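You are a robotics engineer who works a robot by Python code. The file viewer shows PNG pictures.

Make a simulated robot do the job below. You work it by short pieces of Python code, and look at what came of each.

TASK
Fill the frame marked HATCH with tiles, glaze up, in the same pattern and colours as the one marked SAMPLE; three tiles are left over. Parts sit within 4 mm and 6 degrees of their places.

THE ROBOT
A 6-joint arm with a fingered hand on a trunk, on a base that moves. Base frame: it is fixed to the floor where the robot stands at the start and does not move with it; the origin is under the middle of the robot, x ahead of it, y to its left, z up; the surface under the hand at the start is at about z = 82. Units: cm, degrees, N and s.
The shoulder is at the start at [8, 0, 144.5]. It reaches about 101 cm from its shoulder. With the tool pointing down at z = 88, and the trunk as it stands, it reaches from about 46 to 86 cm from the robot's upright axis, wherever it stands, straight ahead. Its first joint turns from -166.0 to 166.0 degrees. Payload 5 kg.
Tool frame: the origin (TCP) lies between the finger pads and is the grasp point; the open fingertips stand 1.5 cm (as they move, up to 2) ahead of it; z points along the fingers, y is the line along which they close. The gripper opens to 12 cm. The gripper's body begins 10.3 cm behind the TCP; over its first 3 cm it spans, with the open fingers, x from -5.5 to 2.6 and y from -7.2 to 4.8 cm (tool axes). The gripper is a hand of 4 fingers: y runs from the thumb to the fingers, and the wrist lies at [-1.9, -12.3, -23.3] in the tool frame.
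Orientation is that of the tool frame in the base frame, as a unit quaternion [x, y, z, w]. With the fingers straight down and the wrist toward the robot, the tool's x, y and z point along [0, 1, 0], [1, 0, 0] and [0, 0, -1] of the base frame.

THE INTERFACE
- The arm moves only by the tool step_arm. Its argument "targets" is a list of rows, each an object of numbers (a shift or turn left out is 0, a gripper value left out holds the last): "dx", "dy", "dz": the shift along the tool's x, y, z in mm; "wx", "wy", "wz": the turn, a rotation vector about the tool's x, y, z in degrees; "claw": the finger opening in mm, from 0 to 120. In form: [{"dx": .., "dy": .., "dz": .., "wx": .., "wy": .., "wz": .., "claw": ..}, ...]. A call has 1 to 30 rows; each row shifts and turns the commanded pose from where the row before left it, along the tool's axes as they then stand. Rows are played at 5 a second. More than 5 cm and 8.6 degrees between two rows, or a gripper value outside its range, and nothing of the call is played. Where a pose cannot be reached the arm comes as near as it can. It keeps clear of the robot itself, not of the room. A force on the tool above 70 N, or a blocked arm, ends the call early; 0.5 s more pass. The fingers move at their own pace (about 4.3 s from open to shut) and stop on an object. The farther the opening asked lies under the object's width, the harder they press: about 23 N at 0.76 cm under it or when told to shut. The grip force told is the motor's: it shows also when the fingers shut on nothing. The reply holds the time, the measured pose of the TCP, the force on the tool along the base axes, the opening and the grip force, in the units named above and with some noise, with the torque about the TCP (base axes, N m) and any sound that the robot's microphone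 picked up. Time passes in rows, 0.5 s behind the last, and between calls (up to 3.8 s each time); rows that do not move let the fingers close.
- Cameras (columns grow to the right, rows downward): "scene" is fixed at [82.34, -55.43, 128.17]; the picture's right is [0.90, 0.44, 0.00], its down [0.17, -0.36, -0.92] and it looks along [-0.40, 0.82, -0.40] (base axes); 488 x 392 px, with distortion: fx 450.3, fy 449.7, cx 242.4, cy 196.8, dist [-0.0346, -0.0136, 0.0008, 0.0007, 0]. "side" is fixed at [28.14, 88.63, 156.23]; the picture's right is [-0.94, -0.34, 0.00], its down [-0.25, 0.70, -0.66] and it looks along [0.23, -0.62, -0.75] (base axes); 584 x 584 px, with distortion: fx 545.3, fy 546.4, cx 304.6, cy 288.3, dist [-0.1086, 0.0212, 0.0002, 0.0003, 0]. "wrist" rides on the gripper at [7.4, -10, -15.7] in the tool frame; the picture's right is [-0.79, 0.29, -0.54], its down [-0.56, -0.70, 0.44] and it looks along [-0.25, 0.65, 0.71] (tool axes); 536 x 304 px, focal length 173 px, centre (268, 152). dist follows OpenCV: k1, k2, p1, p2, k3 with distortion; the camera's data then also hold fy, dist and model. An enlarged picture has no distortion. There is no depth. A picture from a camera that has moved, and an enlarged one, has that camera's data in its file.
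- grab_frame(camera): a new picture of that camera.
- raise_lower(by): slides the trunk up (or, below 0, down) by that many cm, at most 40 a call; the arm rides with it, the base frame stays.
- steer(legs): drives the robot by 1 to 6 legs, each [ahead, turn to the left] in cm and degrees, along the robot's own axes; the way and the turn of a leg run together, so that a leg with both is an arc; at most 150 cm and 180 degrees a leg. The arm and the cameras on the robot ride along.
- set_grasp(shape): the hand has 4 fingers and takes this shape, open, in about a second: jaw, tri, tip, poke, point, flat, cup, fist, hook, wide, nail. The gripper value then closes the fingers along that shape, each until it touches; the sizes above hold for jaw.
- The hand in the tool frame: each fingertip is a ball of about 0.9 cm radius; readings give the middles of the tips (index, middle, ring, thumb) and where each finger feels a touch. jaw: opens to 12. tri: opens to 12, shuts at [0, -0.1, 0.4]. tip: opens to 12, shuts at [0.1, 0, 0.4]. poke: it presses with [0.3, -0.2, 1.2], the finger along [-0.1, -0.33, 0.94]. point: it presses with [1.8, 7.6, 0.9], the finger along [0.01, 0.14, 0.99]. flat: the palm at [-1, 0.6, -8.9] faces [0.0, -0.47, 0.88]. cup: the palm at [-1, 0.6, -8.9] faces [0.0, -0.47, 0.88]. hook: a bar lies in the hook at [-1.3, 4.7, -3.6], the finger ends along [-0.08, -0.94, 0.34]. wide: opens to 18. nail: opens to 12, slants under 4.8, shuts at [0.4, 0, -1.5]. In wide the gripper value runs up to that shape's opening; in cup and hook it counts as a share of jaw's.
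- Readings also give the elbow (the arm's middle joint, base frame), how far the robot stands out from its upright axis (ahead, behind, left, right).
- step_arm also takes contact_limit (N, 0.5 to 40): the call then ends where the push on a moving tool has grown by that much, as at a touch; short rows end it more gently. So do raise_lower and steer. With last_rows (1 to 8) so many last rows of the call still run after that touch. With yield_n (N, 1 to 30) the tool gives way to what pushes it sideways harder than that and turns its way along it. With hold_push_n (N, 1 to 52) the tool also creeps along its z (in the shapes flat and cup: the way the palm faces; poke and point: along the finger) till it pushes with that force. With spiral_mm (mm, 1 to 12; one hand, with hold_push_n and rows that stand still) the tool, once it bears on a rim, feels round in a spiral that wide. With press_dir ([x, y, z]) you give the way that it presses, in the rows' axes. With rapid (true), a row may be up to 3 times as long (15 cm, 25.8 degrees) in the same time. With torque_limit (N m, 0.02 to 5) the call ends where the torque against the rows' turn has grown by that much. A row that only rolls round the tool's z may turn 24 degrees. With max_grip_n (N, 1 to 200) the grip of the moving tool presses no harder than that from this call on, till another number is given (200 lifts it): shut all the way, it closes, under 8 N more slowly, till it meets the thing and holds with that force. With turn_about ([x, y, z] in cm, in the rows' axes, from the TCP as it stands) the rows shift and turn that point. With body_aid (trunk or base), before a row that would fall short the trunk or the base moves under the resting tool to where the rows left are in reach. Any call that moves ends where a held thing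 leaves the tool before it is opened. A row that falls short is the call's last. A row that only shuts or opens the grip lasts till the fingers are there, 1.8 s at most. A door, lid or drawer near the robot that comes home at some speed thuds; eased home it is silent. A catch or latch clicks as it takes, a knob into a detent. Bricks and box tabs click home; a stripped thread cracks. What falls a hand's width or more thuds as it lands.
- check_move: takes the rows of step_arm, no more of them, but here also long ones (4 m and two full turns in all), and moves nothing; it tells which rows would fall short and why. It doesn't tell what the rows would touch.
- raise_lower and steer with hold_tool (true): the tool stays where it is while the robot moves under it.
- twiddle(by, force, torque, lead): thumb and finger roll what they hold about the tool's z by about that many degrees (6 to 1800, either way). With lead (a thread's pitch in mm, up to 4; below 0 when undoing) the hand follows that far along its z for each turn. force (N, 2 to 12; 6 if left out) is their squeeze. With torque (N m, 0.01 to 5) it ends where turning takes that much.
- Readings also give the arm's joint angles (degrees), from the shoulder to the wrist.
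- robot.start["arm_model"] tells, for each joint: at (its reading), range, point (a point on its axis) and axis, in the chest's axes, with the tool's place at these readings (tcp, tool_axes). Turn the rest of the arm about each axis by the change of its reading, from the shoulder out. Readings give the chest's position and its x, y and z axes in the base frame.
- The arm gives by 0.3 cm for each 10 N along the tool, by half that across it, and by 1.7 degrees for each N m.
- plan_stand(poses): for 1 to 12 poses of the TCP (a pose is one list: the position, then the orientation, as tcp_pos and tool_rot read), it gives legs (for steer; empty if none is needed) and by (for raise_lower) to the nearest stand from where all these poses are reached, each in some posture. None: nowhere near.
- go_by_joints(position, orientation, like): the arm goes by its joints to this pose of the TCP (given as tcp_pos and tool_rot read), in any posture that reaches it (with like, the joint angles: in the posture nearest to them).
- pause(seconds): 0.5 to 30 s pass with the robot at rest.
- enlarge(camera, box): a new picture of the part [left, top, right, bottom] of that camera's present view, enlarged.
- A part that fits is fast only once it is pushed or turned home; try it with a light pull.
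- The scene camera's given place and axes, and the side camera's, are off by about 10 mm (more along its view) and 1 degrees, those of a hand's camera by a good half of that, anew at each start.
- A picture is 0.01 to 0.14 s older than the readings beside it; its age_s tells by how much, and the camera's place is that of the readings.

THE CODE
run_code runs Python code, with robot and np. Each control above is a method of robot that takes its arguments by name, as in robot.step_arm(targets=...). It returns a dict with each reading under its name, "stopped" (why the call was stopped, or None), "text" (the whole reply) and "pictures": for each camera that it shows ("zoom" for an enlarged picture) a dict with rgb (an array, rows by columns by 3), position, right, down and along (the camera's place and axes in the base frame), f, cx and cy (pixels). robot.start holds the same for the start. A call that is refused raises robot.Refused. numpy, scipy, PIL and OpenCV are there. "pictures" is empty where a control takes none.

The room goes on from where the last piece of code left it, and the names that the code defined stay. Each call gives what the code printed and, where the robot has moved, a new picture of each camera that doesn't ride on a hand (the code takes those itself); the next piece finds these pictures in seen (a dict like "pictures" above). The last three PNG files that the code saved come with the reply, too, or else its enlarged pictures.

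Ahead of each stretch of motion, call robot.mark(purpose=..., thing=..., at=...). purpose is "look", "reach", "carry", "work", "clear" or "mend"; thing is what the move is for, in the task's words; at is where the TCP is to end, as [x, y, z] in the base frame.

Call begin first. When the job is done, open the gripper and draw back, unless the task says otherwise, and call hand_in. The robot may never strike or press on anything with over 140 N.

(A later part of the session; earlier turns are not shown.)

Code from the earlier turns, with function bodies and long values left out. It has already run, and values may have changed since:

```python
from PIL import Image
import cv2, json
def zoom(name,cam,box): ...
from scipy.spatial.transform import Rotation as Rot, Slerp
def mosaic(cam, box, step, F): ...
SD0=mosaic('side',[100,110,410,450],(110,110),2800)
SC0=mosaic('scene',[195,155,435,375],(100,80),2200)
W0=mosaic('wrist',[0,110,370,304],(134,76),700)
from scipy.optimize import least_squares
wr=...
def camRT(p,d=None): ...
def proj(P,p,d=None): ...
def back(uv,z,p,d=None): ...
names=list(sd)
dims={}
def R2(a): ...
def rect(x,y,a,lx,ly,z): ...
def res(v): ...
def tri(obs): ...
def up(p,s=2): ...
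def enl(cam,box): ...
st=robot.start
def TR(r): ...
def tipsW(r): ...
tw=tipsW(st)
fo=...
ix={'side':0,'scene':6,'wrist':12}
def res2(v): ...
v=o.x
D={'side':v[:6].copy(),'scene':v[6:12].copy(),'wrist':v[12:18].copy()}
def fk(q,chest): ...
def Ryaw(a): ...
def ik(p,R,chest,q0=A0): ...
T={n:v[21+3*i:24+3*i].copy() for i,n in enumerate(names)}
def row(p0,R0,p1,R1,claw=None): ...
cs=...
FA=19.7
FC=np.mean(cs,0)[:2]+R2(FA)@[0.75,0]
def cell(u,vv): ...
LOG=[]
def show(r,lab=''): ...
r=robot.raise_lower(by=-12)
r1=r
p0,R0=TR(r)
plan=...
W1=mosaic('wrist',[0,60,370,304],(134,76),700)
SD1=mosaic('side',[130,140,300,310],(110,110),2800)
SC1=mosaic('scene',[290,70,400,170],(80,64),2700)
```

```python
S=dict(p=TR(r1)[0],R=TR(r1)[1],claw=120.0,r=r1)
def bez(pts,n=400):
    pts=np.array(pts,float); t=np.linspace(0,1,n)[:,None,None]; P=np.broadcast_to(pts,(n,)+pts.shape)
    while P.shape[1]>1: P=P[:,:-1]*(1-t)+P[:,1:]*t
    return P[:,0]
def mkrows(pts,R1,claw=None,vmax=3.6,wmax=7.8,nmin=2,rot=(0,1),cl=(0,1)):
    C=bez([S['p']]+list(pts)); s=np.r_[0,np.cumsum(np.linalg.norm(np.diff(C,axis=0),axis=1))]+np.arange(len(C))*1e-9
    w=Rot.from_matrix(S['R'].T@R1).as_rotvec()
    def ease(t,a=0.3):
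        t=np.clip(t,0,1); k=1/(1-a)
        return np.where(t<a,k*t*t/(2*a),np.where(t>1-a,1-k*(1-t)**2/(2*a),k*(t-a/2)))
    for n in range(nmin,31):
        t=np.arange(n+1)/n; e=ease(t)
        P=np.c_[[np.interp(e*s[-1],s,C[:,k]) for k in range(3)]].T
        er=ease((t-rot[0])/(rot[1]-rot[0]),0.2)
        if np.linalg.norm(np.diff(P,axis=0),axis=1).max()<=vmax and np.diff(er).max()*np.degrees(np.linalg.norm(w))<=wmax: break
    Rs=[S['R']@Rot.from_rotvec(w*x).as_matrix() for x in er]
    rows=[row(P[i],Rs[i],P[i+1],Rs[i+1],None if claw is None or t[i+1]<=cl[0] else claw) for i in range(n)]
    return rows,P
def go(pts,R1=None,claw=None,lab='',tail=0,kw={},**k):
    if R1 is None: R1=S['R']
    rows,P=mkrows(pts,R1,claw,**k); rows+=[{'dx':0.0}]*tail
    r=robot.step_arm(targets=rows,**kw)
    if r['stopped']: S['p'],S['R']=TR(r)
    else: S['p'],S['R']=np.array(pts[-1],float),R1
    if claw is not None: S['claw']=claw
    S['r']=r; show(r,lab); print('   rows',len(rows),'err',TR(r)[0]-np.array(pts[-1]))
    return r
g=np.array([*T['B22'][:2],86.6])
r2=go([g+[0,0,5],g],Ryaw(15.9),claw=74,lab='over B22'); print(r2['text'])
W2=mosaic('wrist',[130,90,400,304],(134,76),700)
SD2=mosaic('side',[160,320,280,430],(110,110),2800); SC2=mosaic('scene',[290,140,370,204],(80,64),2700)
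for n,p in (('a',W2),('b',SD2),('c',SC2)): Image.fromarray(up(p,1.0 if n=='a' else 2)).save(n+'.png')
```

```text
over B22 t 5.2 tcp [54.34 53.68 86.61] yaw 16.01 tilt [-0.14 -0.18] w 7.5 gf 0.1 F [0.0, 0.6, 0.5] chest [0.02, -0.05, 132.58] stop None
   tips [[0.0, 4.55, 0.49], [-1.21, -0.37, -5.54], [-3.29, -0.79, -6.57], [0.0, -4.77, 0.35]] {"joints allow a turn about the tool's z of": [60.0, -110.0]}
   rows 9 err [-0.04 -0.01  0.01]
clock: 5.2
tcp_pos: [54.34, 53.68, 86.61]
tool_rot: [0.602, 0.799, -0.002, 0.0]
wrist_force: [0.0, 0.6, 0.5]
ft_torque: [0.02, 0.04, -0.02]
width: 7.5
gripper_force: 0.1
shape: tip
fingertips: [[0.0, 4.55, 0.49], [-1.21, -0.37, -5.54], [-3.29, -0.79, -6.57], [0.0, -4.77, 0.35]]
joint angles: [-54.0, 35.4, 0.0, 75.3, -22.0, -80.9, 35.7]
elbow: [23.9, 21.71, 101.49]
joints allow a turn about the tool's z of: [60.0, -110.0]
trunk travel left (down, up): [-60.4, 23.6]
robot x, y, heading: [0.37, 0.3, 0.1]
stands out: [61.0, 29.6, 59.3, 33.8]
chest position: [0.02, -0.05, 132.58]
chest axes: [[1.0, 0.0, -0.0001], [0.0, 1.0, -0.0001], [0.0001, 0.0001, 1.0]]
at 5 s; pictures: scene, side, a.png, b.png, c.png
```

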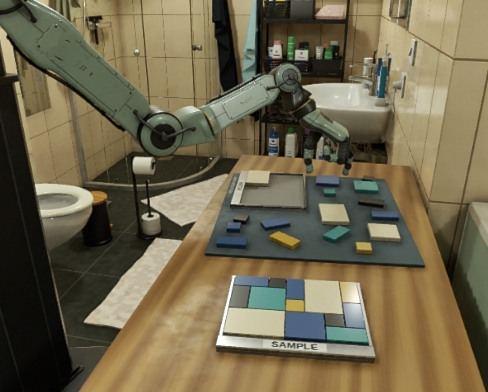

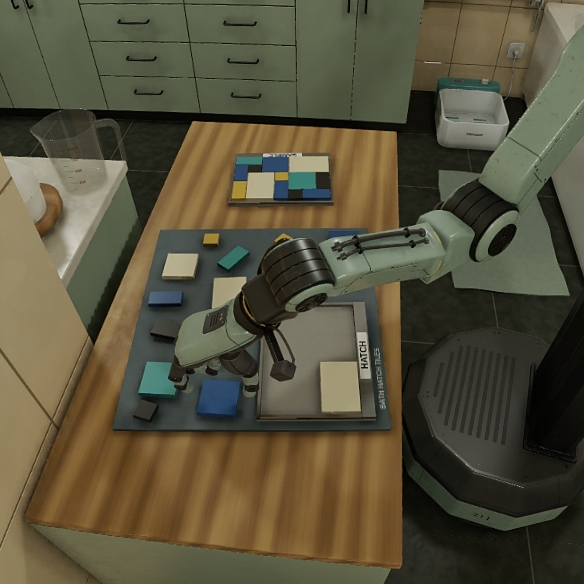

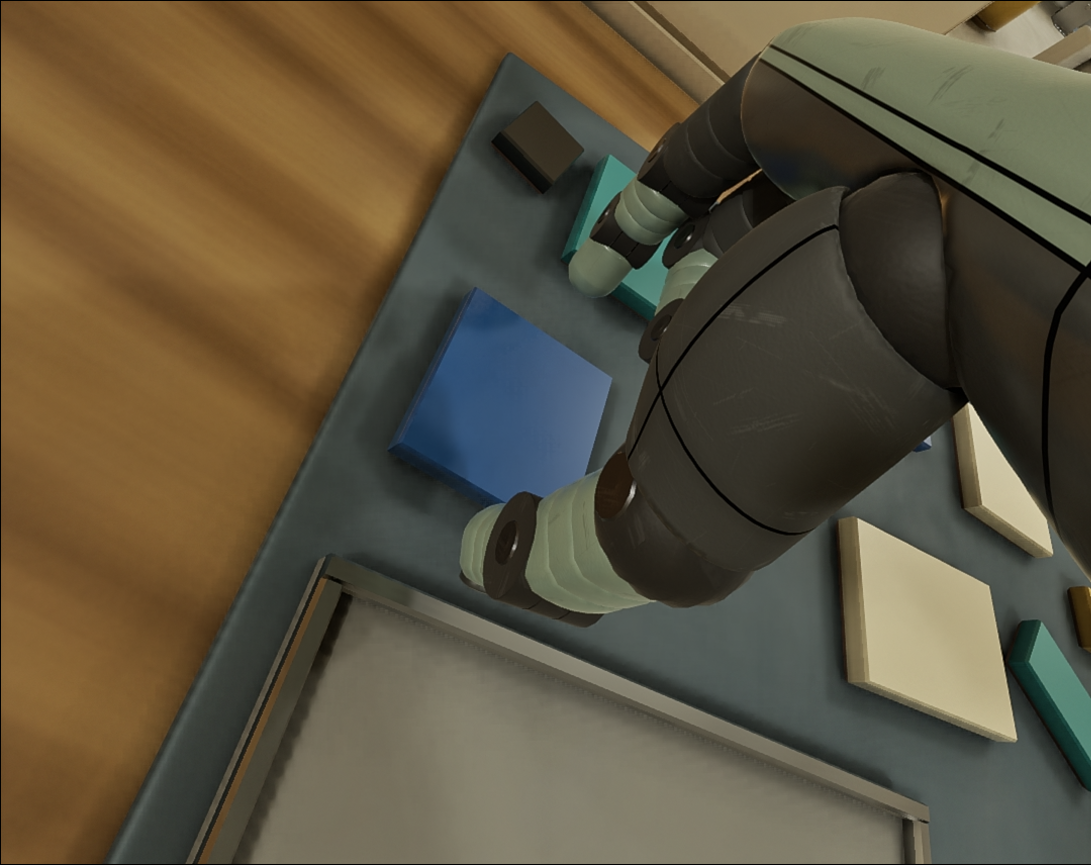

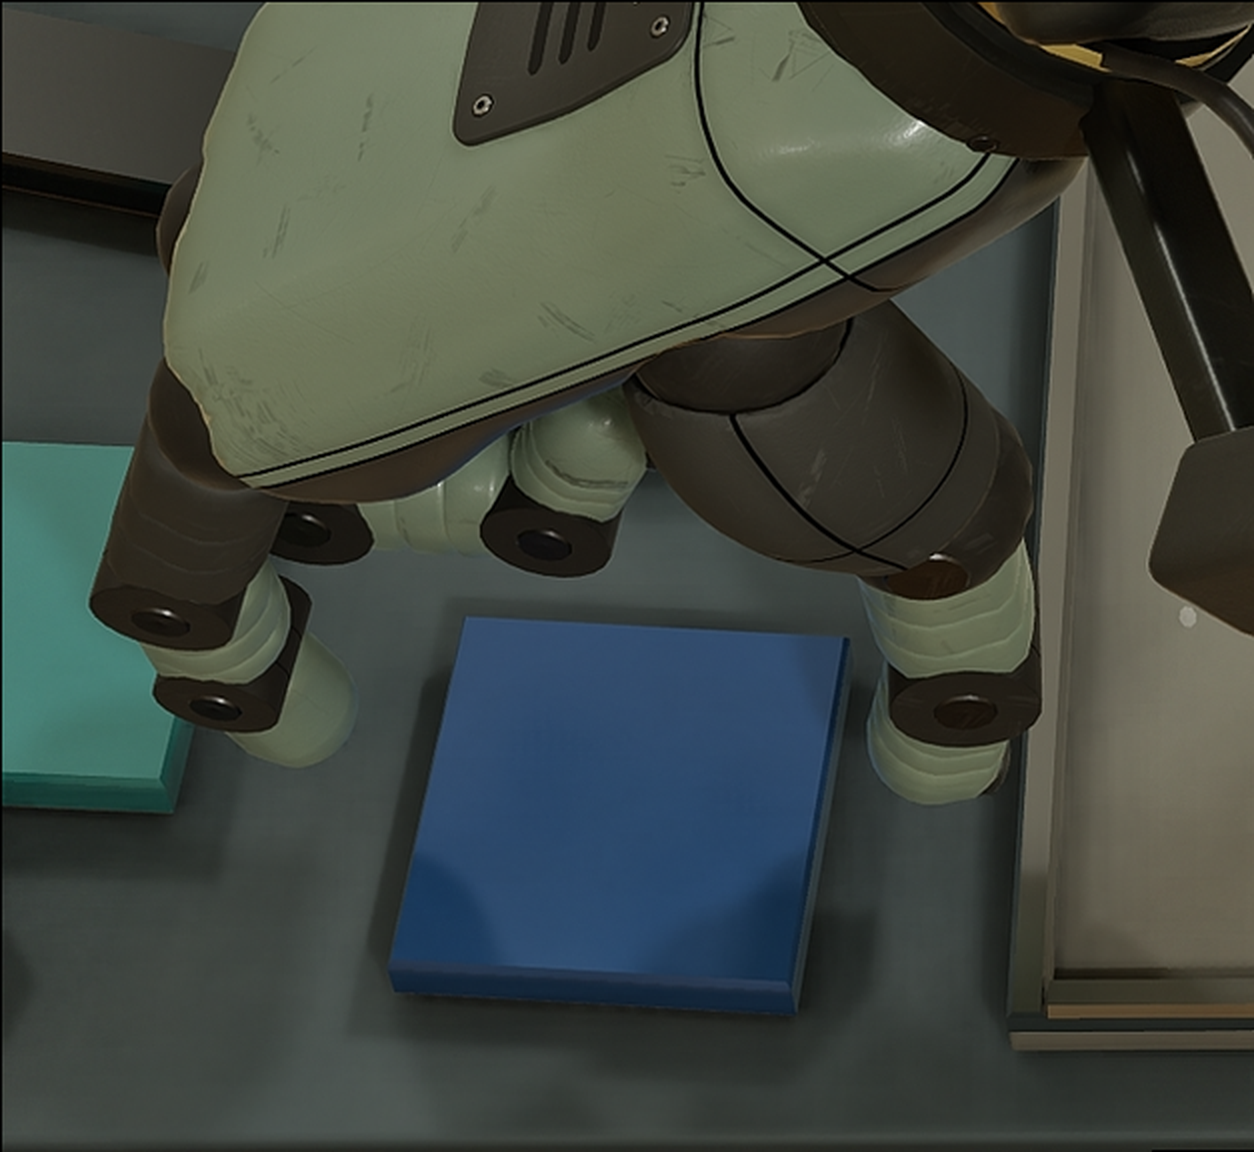

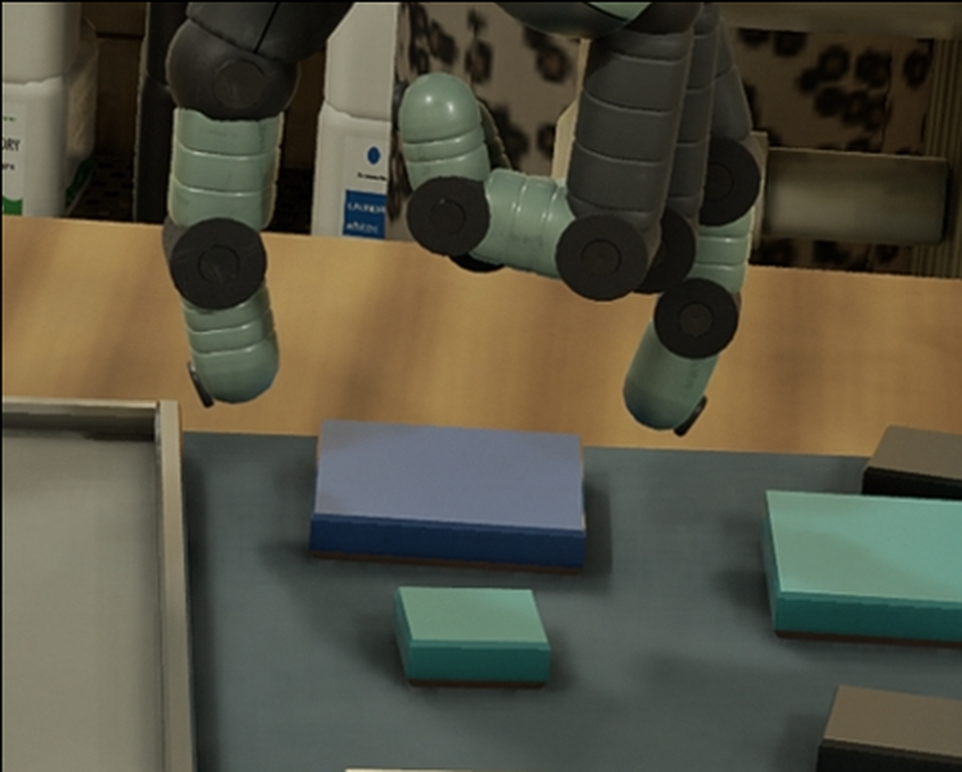

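```python
from scipy.ndimage import map_coordinates, gaussian_filter1d
from scipy.spatial import ConvexHull
w1={'K11b':[(553,268),(501,310),(423,272),(482,228)],'T22':[(735,314),(690,421),(526,375),(592,263)],'B22':[(569,494),(486,661),(243,627),(369,448)],'T11':[(741,555),(727,627),(644,625),(662,547)],
'K12':[(910,371),(864,462),(809,437),(861,345)],'B12c':[(1020,368),(1019,459),(969,449),(977,356)],'C23':[(1066,571),None,(888,690),(900,550)]}
w2={'K11b':[(583,150),(548,180),(496,132),(538,101)],'B22':[(612,379),None,(401,443),(476,288)],'C23':[(989,586),(1016,738),(866,680),(858,518)]}
FO=[(p,tw[i],uv) for p,i,uv in fo if not (p is W0 and i==3)]
t1,t2=tipsW(r1),tipsW(r2)
FO+=[(SD1,t1[3],(672,655)),(SD1,t1[0],(266,555)),(SC1,t1[3],(105,429)),(SC1,t1[0],(453,482)),(SC1,t1[2],(254,290)),(SD2,t2[3],(468.2,367.2)),(SD2,t2[0],(147.2,352.8)),
(SC2,t2[3],(117.8,179.8)),(SC2,t2[0],(331.3,195.3)),(SC2,t2[2],(219.8,56.3)),(W2,t2[0],(595,271)),(W1,t1[0],(1132,359))]
def res3(v):
    r=[res(v)]
    for W,ob in ((W1,w1),(W2,w2)):
        for n,uvs in ob.items():
            i=names.index(n); q=proj(rect(*v[21+3*i:24+3*i],dims[n][0]*v[18]-v[19],dims[n][1]*v[18]-v[19],v[20]),W,v[12:18])
            r+=[(q[k]-uv)/1.2 for k,uv in enumerate(uvs) if uv]
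    r+=[(proj(P,p,v[ix[p['cam']]:ix[p['cam']]+6])[0]-uv)/1.5 for p,P,uv in FO]
    return np.concatenate(r)
o=least_squares(res3,v,loss='soft_l1'); v=o.x; sg=np.sqrt(np.diag(np.linalg.inv(o.jac.T@o.jac)))
print(o.fun[-2*len(FO):]*1.5)
print(np.sqrt(np.mean(o.fun**2)),v[:6],v[6:12],v[12:18],v[18:21].round(3).tolist(),sg[18:24])
D={'side':v[:6].copy(),'scene':v[6:12].copy(),'wrist':v[12:18].copy()}
T={n:v[21+3*i:24+3*i].copy() for i,n in enumerate(names)}; ZT=v[20]; print(T['B22'])
G=dict(p=v[18],g=0.07,c=0.06,ht=0.22,hs=0.92,H=1.15)
SG=np.array([[1,-1],[-1,-1],[-1,1],[1,1]])
def tverts(dm,G):
    h=np.array(dm)*G['p']/2-G['g']/2
    return np.vstack([np.c_[SG*(h-c),np.full(4,-z)] for c,z in ((G['c'],0),(0,G['ht']),(0,G['hs']))])
def place(V,pose):
    R=Rot.from_euler('z',pose[3],degrees=True).as_matrix()
    if len(pose)>4: R=R@Rot.from_rotvec([pose[4],pose[5],0],degrees=True).as_matrix()
    return V@R.T+pose[:3]
def edge_meas(p,a,b,rng,step=6,marg=4):
    L=np.linalg.norm(b-a)
    if L<2*marg+3: return np.zeros((0,2)),np.zeros(0)
    t=(b-a)/L; n=np.array([t[1],-t[0]]); ss=np.linspace(marg,L-marg,max(1,int((L-2*marg)/step))+1); oo=np.arange(-rng-2,rng+2.01,.25)
    X=a+ss[:,None,None,None]*t+np.arange(-2,3)[None,:,None,None]*t+oo[None,None,:,None]*n
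    if 'fl' not in p: p['fl']=p['rgb'].astype(np.float32)
    pr=np.stack([map_coordinates(p['fl'][...,c],[X[...,1],X[...,0]],order=1,cval=np.nan).mean(1) for c in range(3)],-1)
    g=gaussian_filter1d(pr,3,axis=1,order=1)*4; lum=g.mean(-1,keepdims=True); m=np.sqrt(((g-lum)**2).sum(-1)*4+lum[...,0]**2*1.5)
    m[:,np.abs(oo)>rng]=0; ok=~np.isnan(m).any(1); m=np.nan_to_num(m); k=(m*np.exp(-.5*(oo/(1.5*rng))**2)).argmax(1); mm=m[np.arange(len(k)),k]
    ok&=(mm>2.5)&(np.abs(oo[k])<rng-.2)
    return (a+ss[:,None]*t+oo[k][:,None]*n)[ok],mm[ok]
def sil_meas(p,Vw,rng,occ=None):
    q=proj(Vw,p,p.get('d',D[p['cam']])); h=ConvexHull(q).vertices; out=[]
    for i,j in zip(h,np.roll(h,-1)):
        m,_=edge_meas(p,q[i],q[j],rng)
        if occ is not None and len(m): m=m[~occ(m)]
        if len(m): out.append((i,j,m))
    return out
def line_res(q,ms):
    r=[np.zeros(0)]
    for i,j,m in ms:
        t=q[j]-q[i]; t=t/np.linalg.norm(t); r.append((m-q[i])@[t[1],-t[0]])
    return np.concatenate(r)
views=[(SD0,names),(SC0,[n for n in names if n not in('K11b','K11a')]),(W0,list(wr)),(W1,[n for n in w1 if n!='C23']+['Y12']),(W2,['K11b','C23'])]
x=np.r_[v,0.06,0.92,np.zeros(18)]; x[19]=0.07
def unpack(x): return dict(p=x[18],g=x[19],c=x[66],ht=0.22,hs=x[67],H=1.15)
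for it in range(2):
    G=unpack(x); MS=[(k,p,n,sil_meas(p,place(tverts(dims[n],G),[*T[n][:2],ZT,T[n][2]]),4 if it==0 else 3)) for k,(p,ns) in enumerate(views) for n in ns]
    def res4(x):
        G=unpack(x); r=[]
        V={n:place(tverts(dims[n],G),[*x[21+3*i:23+3*i],x[20],x[23+3*i]]) for i,n in enumerate(names)}
        for k,p,n,ms in MS:
            d=x[ix[p['cam']]:ix[p['cam']]+6]+(x[68+6*(k-2):74+6*(k-2)] if k>=2 else 0)
            r.append(line_res(proj(V[n],p,d),ms)/1.0)
        s=np.array([.6,.6,1,.6,.6,.6])
        r+=[x[:6]/s,x[6:12]/s,x[12:18]/s/.55,x[68:]/np.tile([.03,.03,.03,.05,.05,.05],3)]
        r+=[(proj(P,p,x[ix[p['cam']]:ix[p['cam']]+6])[0]-uv)/1.5 for p,P,uv in FO]
        return np.concatenate(r)
    o=least_squares(res4,x,loss='soft_l1',max_nfev=12); x=o.x
    D={'side':x[:6].copy(),'scene':x[6:12].copy(),'wrist':x[12:18].copy()}; T={n:x[21+3*i:24+3*i].copy() for i,n in enumerate(names)}; ZT=x[20]
    print(len(o.fun),np.sqrt(np.mean(o.fun**2)),D,unpack(x),ZT,x[68:])
G=unpack(x); print(T); print(o.fun[-2*len(FO):]*1.5)
```

```text
[ 0.85 -4.06  0.38 -0.75 -1.08 -1.37 -1.26  1.46 -1.59 -5.72  0.4  -0.65 -8.2  -1.59 -7.16 -0.8   3.39  0.75  1.29 -2.06  1.17  2.69  6.52  0.96
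  1.58  2.29  1.22 -1.51  3.34 -0.18 -1.15 -0.02 -0.26  0.38 -0.86  1.78 -6.82  2.16  3.34 -4.67]
1.258812966610692 [ 0.26 -0.32 -0.71 -0.34  0.05  0.53] [ 0.49 -0.11 -1.18 -0.53 -0.34  0.14] [0.13 0.62 0.03 0.03 0.02 0.47] [2.993, 0.18, 83.911] [0.01 0.02 0.03 0.05 0.08 0.74]
[54.46 53.66 15.74]
2986 0.5966707896986555 {'side': array([ 0.24, -0.02, -0.77, -0.11,  0.1 ,  0.46]), 'scene': array([ 0.55,  0.2 , -1.6 , -0.42, -0.41,  0.07]), 'wrist': array([-0.23,  0.65, -0.1 ,  0.14,  0.48,  0.19])} {'p': np.float64(3.002545179277465), 'g': np.float64(0.12220774158711571), 'c': np.float64(0.05184079693551865), 'ht': 0.22, 'hs': np.float64(0.8754505410462176), 'H': 1.15} 83.91573651155899 [-0.    0.01  0.03  0.01 -0.01  0.01  0.2  -0.02 -0.03  0.03  0.06 -0.02  0.01  0.02  0.01 -0.07  0.02  0.02]
2719 0.5783987975871271 {'side': array([ 0.14,  0.24, -0.81,  0.07,  0.17,  0.5 ]), 'scene': array([ 0.51,  0.3 , -1.78, -0.37, -0.41,  0.09]), 'wrist': array([-0.2 ,  0.65, -0.18,  0.11,  0.47,  0.16])} {'p': np.float64(3.0083575248628964), 'g': np.float64(0.14258494446152858), 'c': np.float64(0.04331472543145695), 'ht': 0.22, 'hs': np.float64(0.8797084421974256), 'H': 1.15} 83.92491560695649 [ 0.02 -0.    0.03  0.03  0.03  0.    0.15 -0.01 -0.06 -0.01  0.12  0.16 -0.02  0.05  0.   -0.04 -0.03 -0.08]
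{'Y11': array([70.99, 22.29, 18.53]), 'T12': array([ 64.71,  25.56, -18.14]), 'Y12': array([ 55.9 ,  18.51, -18.8 ]), 'B12a': array([46.66, 13.04, 19.64]), 'B11': array([43.99, 19.01, 21.51]), 'B12b': array([51.44, 24.3 , 45.05]), 'K11a': array([43.75, 23.29,  8.35]), 'C22': array([73.32, 30.59, 17.71]), 'C23': array([61.46, 34.56, 22.62]), 'B12c': array([72.02, 38.63, 20.67]), 'K12': array([67.88, 44.69,  6.28]), 'T11': array([57.15, 46.07, 22.76]), 'T22': array([64.6 , 53.69, 16.39]), 'B22': array([54.44, 53.63, 15.64]), 'K11b': array([64.03, 59.5 ,  2.8 ])}
[ 0.66 -5.15  1.04 -1.21 -0.49 -1.22 -0.66  2.13 -0.64 -4.51 -1.5  -0.25 -4.18 -0.94 -4.06 -0.22  2.21  1.28  0.5  -0.9   2.16  2.05  5.24 -0.19
  1.47  2.   -0.72 -1.    1.14  0.39  0.09 -0.27 -0.07  0.15 -0.21  1.82 -2.65  2.15  7.02 -4.12]
at 5 s; pictures: none, as the robot has not moved
```

```python
g=np.array([54.47,53.65,84.55])
robot.mark(purpose='reach',thing='large blue square tile',at=g.tolist())
r=go([g],Ryaw(15.7),claw=69,lab='down',vmax=1.0,kw=dict(contact_limit=5))
def shut(w,f=6,n=2):
    r=robot.step_arm(targets=[{'claw':float(w)}]+[{'dx':0.0}]*n,max_grip_n=f); S['claw']=w; S['r']=r; show(r,'shut'); return r
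if not r['stopped']:
    r3=shut(45); print(r3['text'])
    W3=mosaic('wrist',[200,130,334,240],(134,76),700)
    SD3=mosaic('side',[165,335,275,445],(110,110),2800); SC3=mosaic('scene',[290,145,370,209],(80,64),2700)
    for n,p in (('a',W3),('b',SD3),('c',SC3)): Image.fromarray(up(p,2)).save(n+'.png')
```

```text
down t 6.5 tcp [54.46 53.53 84.62] yaw 15.85 tilt [-0.14 -0.18] w 6.86 gf 0.0 F [-0.4, 1.0, 0.6] chest [0.01, -0.04, 132.58] stop None
   tips [[0.01, 4.45, 0.44], [-1.21, -0.37, -5.54], [-3.29, -0.79, -6.51], [0.0, -4.4, 0.39]] {"joints allow a turn about the tool's z of": [60.0, -100.0]}
   rows 3 err [-0.01 -0.12  0.07]
shut t 8.1 tcp [54.43 53.66 84.62] yaw 16.01 tilt [-0.14 -0.18] w 5.26 gf 5.0 F [0.1, 0.1, 0.6] chest [0.01, -0.03, 132.58] stop None
   tips [[0.03, 3.58, 0.47], [-1.18, -0.42, -6.55], [-3.33, -0.72, -7.37], [-0.01, -3.58, 0.37]] {'mean force': [0.19, 0.28, 0.08], 'touch': [[0.0, 2.92, 0.76], None, None, [-0.02, -2.92, 0.72]], "joints allow a turn about the tool's z of": [60.0, -100.0]}
clock: 8.1
tcp_pos: [54.43, 53.66, 84.62]
tool_rot: [0.602, 0.799, -0.002, 0.0]
wrist_force: [0.1, 0.1, 0.6]
mean force: [0.19, 0.28, 0.08]
ft_torque: [0.02, -0.01, -0.02]
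width: 5.26
gripper_force: 5.0
shape: tip
fingertips: [[0.03, 3.58, 0.47], [-1.18, -0.42, -6.55], [-3.33, -0.72, -7.37], [-0.01, -3.58, 0.37]]
touch: [[0.0, 2.92, 0.76], -, -, [-0.02, -2.92, 0.72]]
joint angles: [-53.9, 34.7, 0.0, 73.1, -22.2, -78.2, 36.8]
elbow: [23.39, 21.44, 101.32]
joints allow a turn about the tool's z of: [60.0, -100.0]
trunk travel left (down, up): [-60.4, 23.6]
robot x, y, heading: [0.37, 0.3, 0.1]
stands out: [60.6, 29.6, 59.3, 33.8]
chest position: [0.01, -0.03, 132.58]
chest axes: [[1.0, 0.0, 0.0], [0.0, 1.0, -0.0002], [0.0, 0.0002, 1.0]]
at 8 s; pictures: scene, side, a.png, b.png, c.png
```

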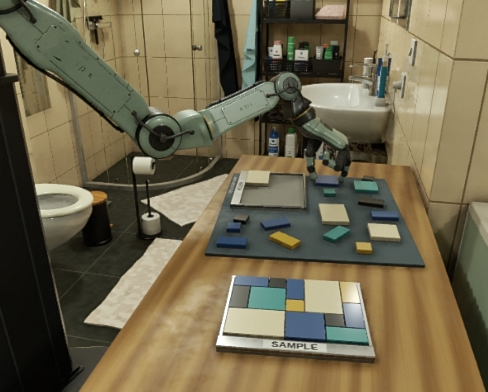

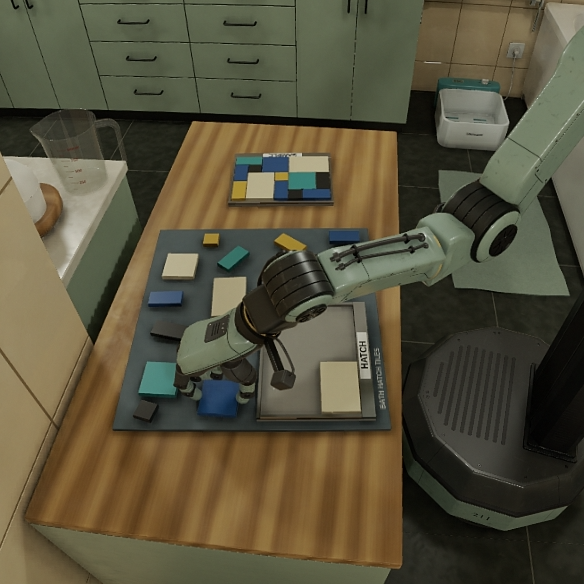

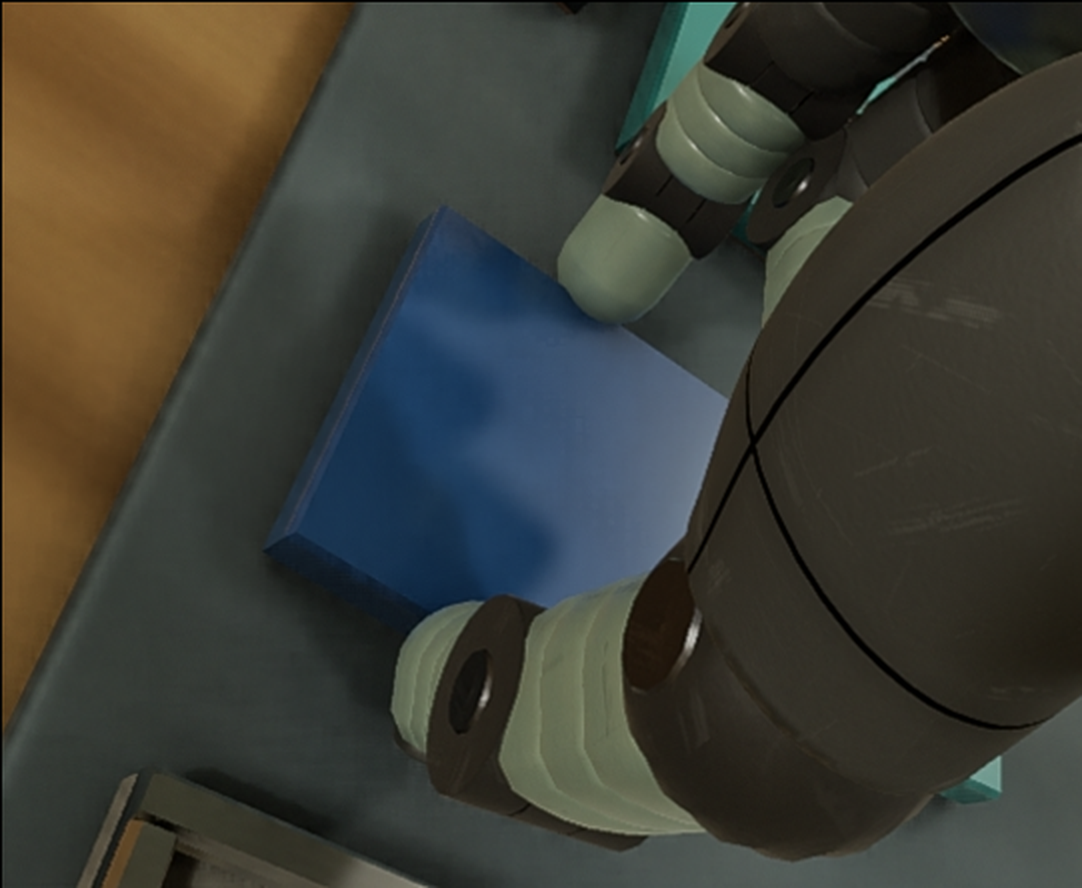

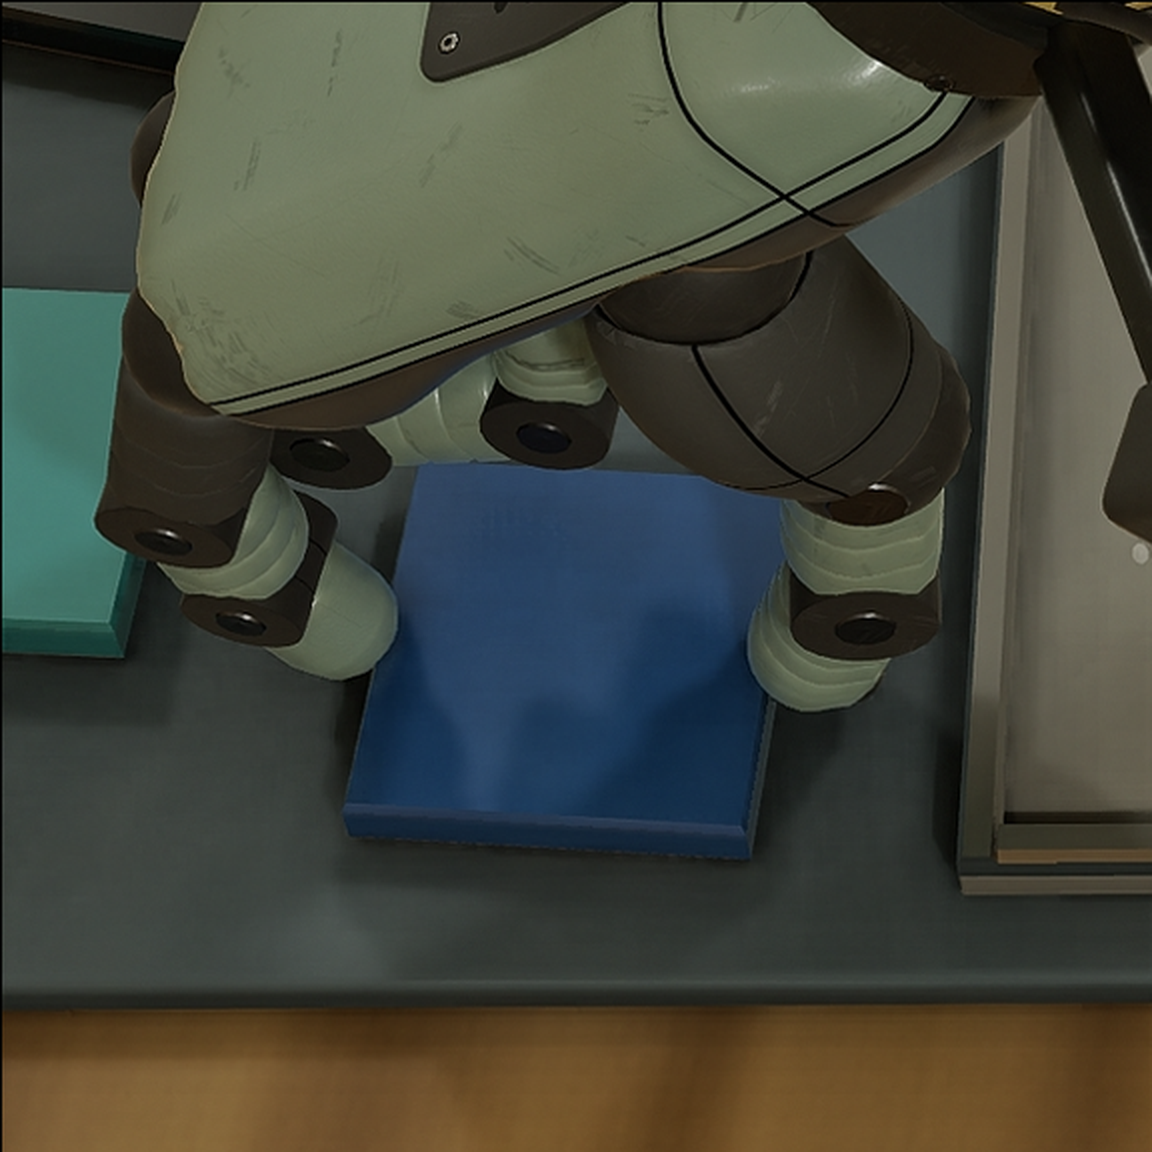

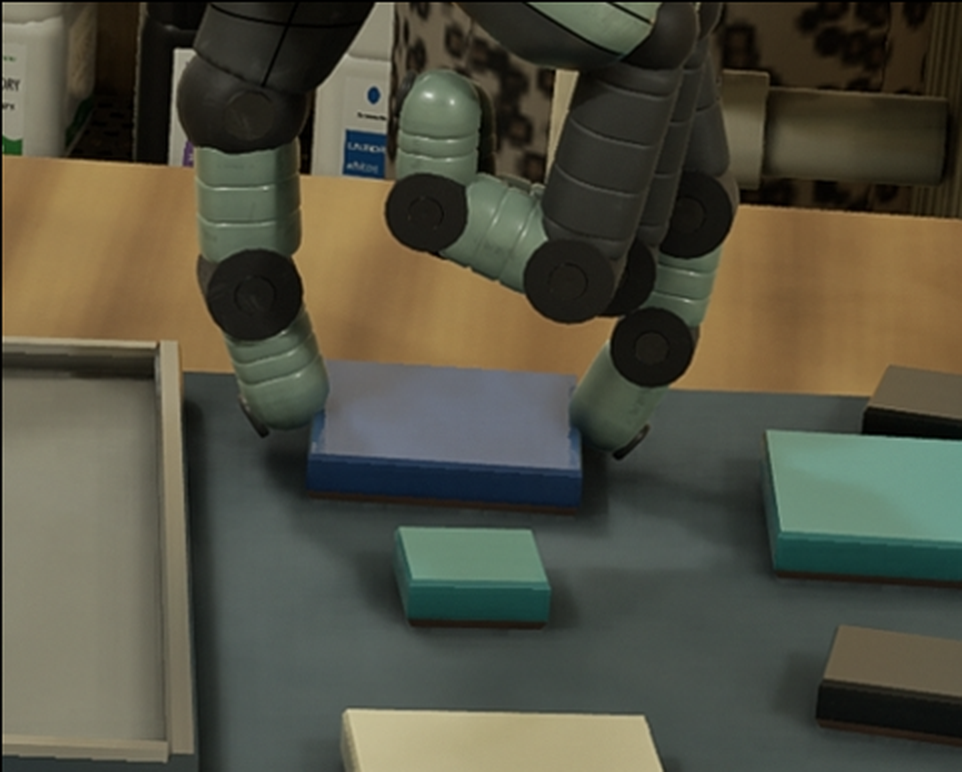

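```python
fobs=([(SD0,(868,1013)),(SC0,(546,260)),(W0,(849,583)),(W1,(940,776))],[(SD0,(1388,1010)),(SC0,(175,244))],[(SD0,(1448,1605)),(SC0,(228,81))],[(SD0,(833,1608)),(W0,(260,574)),(W1,(127,758))])
xobs=list(zip([(1161,1319),(1350,1317),(1370,1577),(1167,1577)],[(360,140),(248,137),(265,79),(367,81)]))
def frame_fit():
    global FA,FC,cs,xs
    cs=np.array([tri(o_)[0] for o_ in fobs]); print(cs)
    ev=(cs[0]-cs[1]+cs[3]-cs[2])/2; eu=(cs[0]-cs[3]+cs[1]-cs[2])/2
    a=np.degrees(np.arctan2(ev[1],ev[0])),np.degrees(np.arctan2(eu[1],eu[0]))+90
    print(np.linalg.norm(ev),np.linalg.norm(eu),a); FA=np.mean(a); FC=cs.mean(0)[:2]+R2(FA)@[0.75,0]
    xs=np.array([tri([(SD0,a),(SC0,b)])[0] for a,b in xobs]); print(FC,FA,'\n',uvof(cs),'\n',uvof(xs),xs[:,2])
def uvof(P):
    q=(np.atleast_2d(P)[:,:2]-FC)@R2(FA); return np.c_[10.5-q[:,1],q[:,0]+7.5]
def xyof(uv):
    uv=np.atleast_2d(uv); return FC+np.c_[uv[:,1]-7.5,10.5-uv[:,0]]@R2(FA).T
frame_fit()
def rectify(p,z,box=(-1.5,-3,22.5,16.5),s=60,grid=True,gain=1.3):
    U,V=np.meshgrid(np.arange(box[0],box[2],1/s),np.arange(box[3],box[1],-1/s))
    q=proj(np.c_[xyof(np.c_[U.ravel(),V.ravel()]),np.full(U.size,z)],p,p.get('d',D[p['cam']])).astype(np.float32)
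    im=cv2.remap(p['rgb'],q[:,0].reshape(U.shape),q[:,1].reshape(U.shape),cv2.INTER_CUBIC)
    im=(im*gain).clip(0,255).astype(np.uint8)
    if grid:
        for u in range(0,22,3):
            for vv in range(0,16,3):
                cv2.drawMarker(im,(int(round((u-box[0])*s)),int(round((box[3]-vv)*s))),(255,0,0),cv2.MARKER_CROSS,24,1)
    return im
Image.fromarray(rectify(SD0,cs[:,2].mean())).save('a.png')
Image.fromarray(rectify(W1,cs[:,2].mean())).save('b.png')
a=enl('wrist',[190,215,280,266]); Image.fromarray((up(a,2.5)*1.4).clip(0,255).astype(np.uint8)).save('c.png')
```

```text
[[55.05 34.11 83.99]
 [38.5  28.07 83.98]
 [31.   49.06 83.97]
 [47.5  55.08 84.24]]
17.58739088488929 22.28753281623827 (np.float64(20.062613385632808), np.float64(19.740936262397796))
[43.72 41.84] 19.901774824015302 
 [[21.62 15.53]
 [21.67 -2.09]
 [-0.62 -2.  ]
 [-0.67 15.56]] 
 [[8.88 6.  ]
 [8.93 0.15]
 [0.05 0.22]
 [0.05 6.04]] [84.51 84.46 84.42 84.52]
at 8 s; pictures: a.png, b.png, c.png
```

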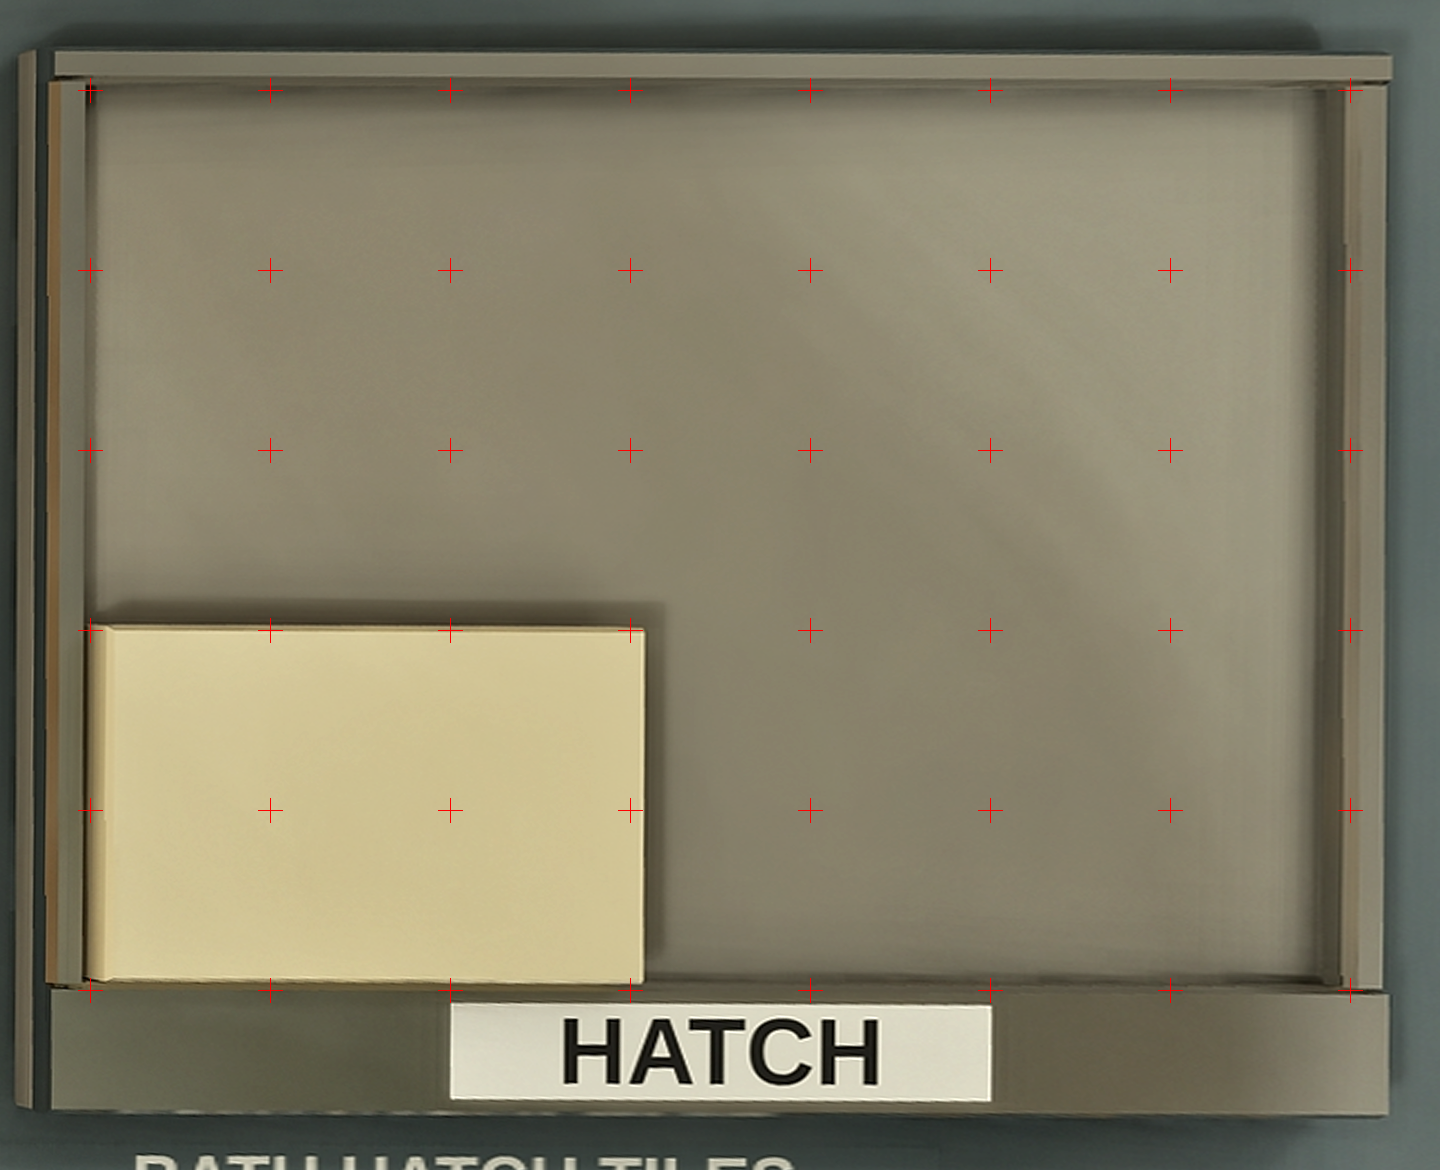

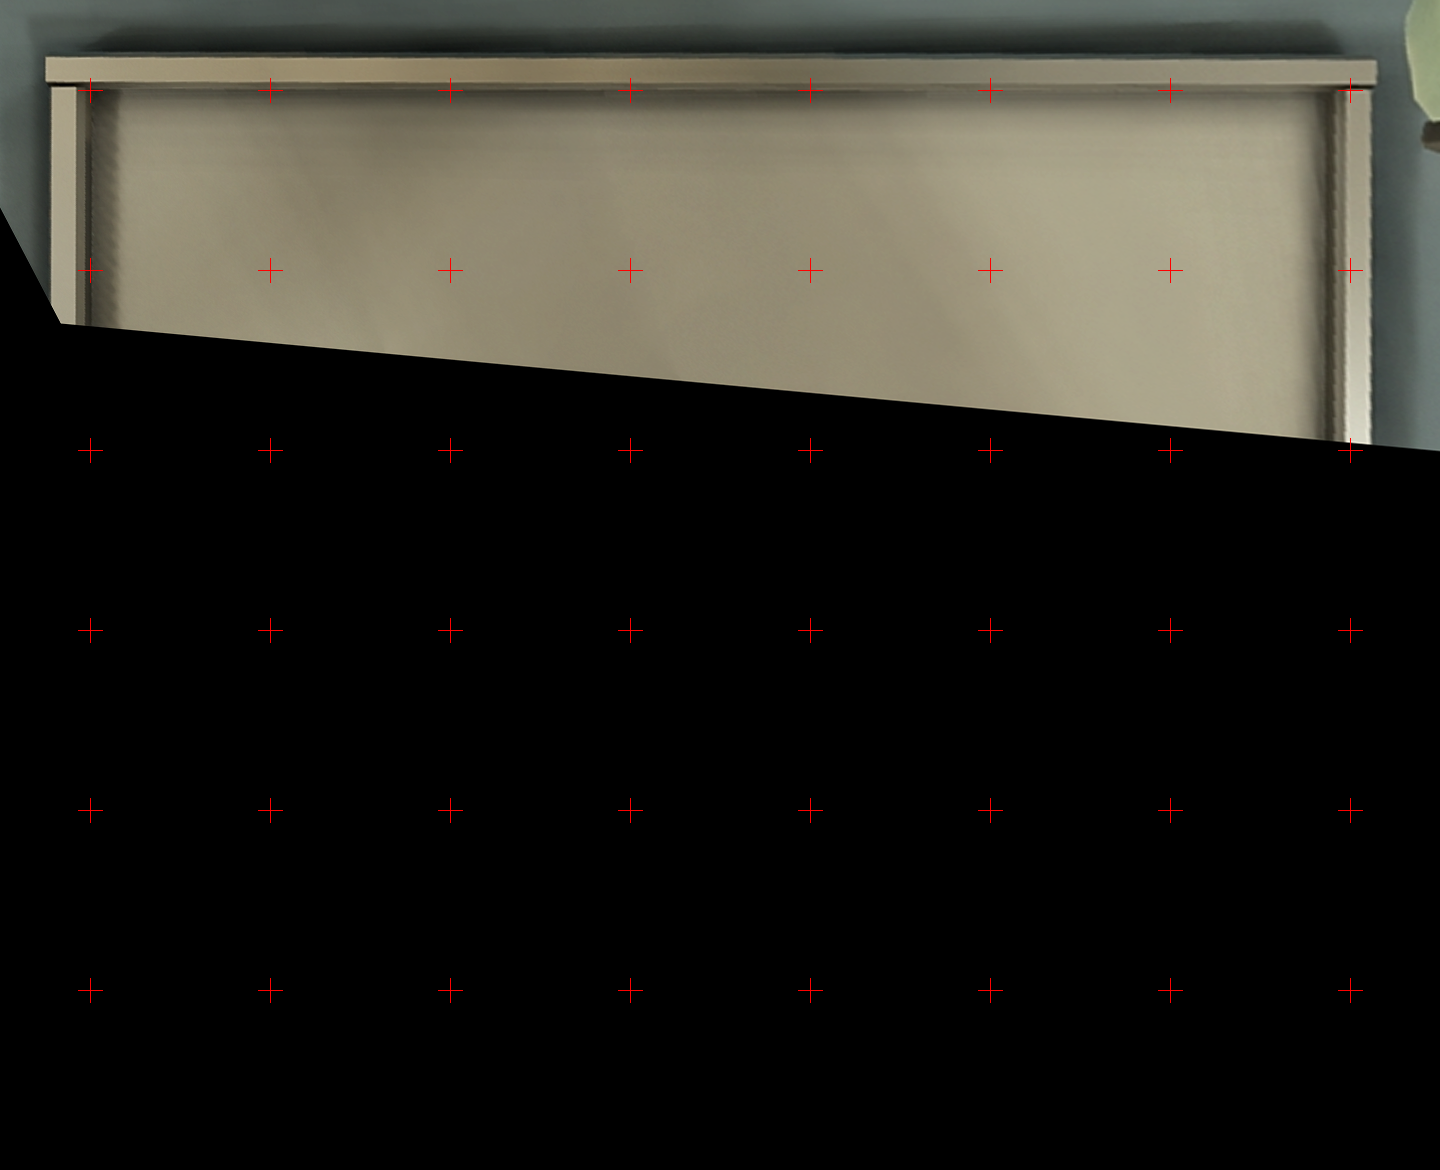

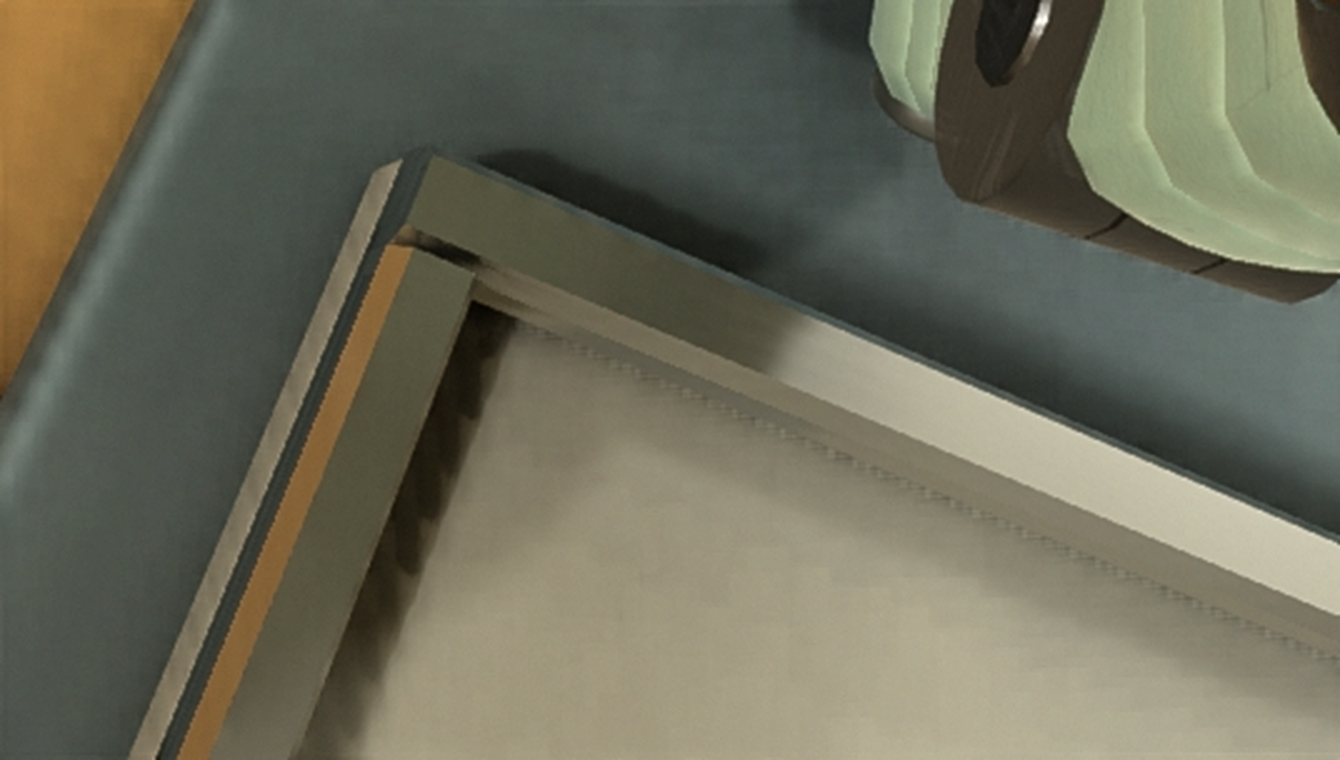

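```python
FC=xyof([10.49,7.57])[0]; FA=19.69; ZP=84.48
def cell(u,vv): return xyof([3*u,3*vv])[0]
def carry(xy,z,yaw,lab,h=3.2,**k):
    g=np.array([*xy,z]); p=S['p']
    return go([p+[0,0,h],p+[0,0,h+1],g+[0,0,1.6],g],Ryaw(yaw) if np.isscalar(yaw) else yaw,lab=lab,vmax=2.8,rot=(0.2,0.95),**k)
robot.mark(purpose='carry',thing='large blue square tile',at=[*map(float,cell(4,1)),85.3])
r4=carry(cell(4,1),86.55,FA,'hover B22')
def box_at(cam,P,w,h,r=None):
    p=seen[cam] if cam!='wrist' else robot.grab_frame(camera='wrist')['pictures']['wrist']
    q=proj(P,p,D[cam])[0]; H,W=p['rgb'].shape[:2]
    l=int(np.clip(q[0]-w/2,0,W-w)); t=int(np.clip(q[1]-h/2,0,H-h)); return [l,t,l+w,t+h]
def look(P):
    return [enl('side',box_at('side',P,96,96)),enl('scene',box_at('scene',P,80,64)),mosaic('wrist',box_at('wrist',P,130,110),(90,51),900)]
def sheet(ims,fn='a.png'):
    h=max(i.shape[0] for i in ims); Image.fromarray(np.hstack([np.pad(i,((0,h-i.shape[0]),(0,0),(0,0))) for i in ims])).save(fn)
L4=look([*cell(4,1),85.5])
for n,p in zip('abc',L4): Image.fromarray(up(p,2 if n!='c' else 1.6)).save(n+'.png')
```

```text
hover B22 t 9.3 tcp [52.8  52.04 87.39] yaw 15.85 tilt [0.07 0.09] w 4.33 gf 0.1 F [0.5, -0.6, 0.0] chest [0.03, -0.02, 132.58] stop stopped in row 4: the held thing left the tool; the commanded pose is now the measured one
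   tips [[-0.04, 3.21, 0.54], [-1.18, -0.55, -5.73], [-3.22, -1.0, -6.59], [0.01, -3.2, 0.34]] {"joints allow a turn about the tool's z of": [70.0, -120.0], 'stopped in row 4': 'the held thing left the tool; the commanded pose is now the measured one'}
   rows 12 err [12.75 13.1   0.84]
at 9 s; pictures: scene, side, a.png, b.png, c.png
```

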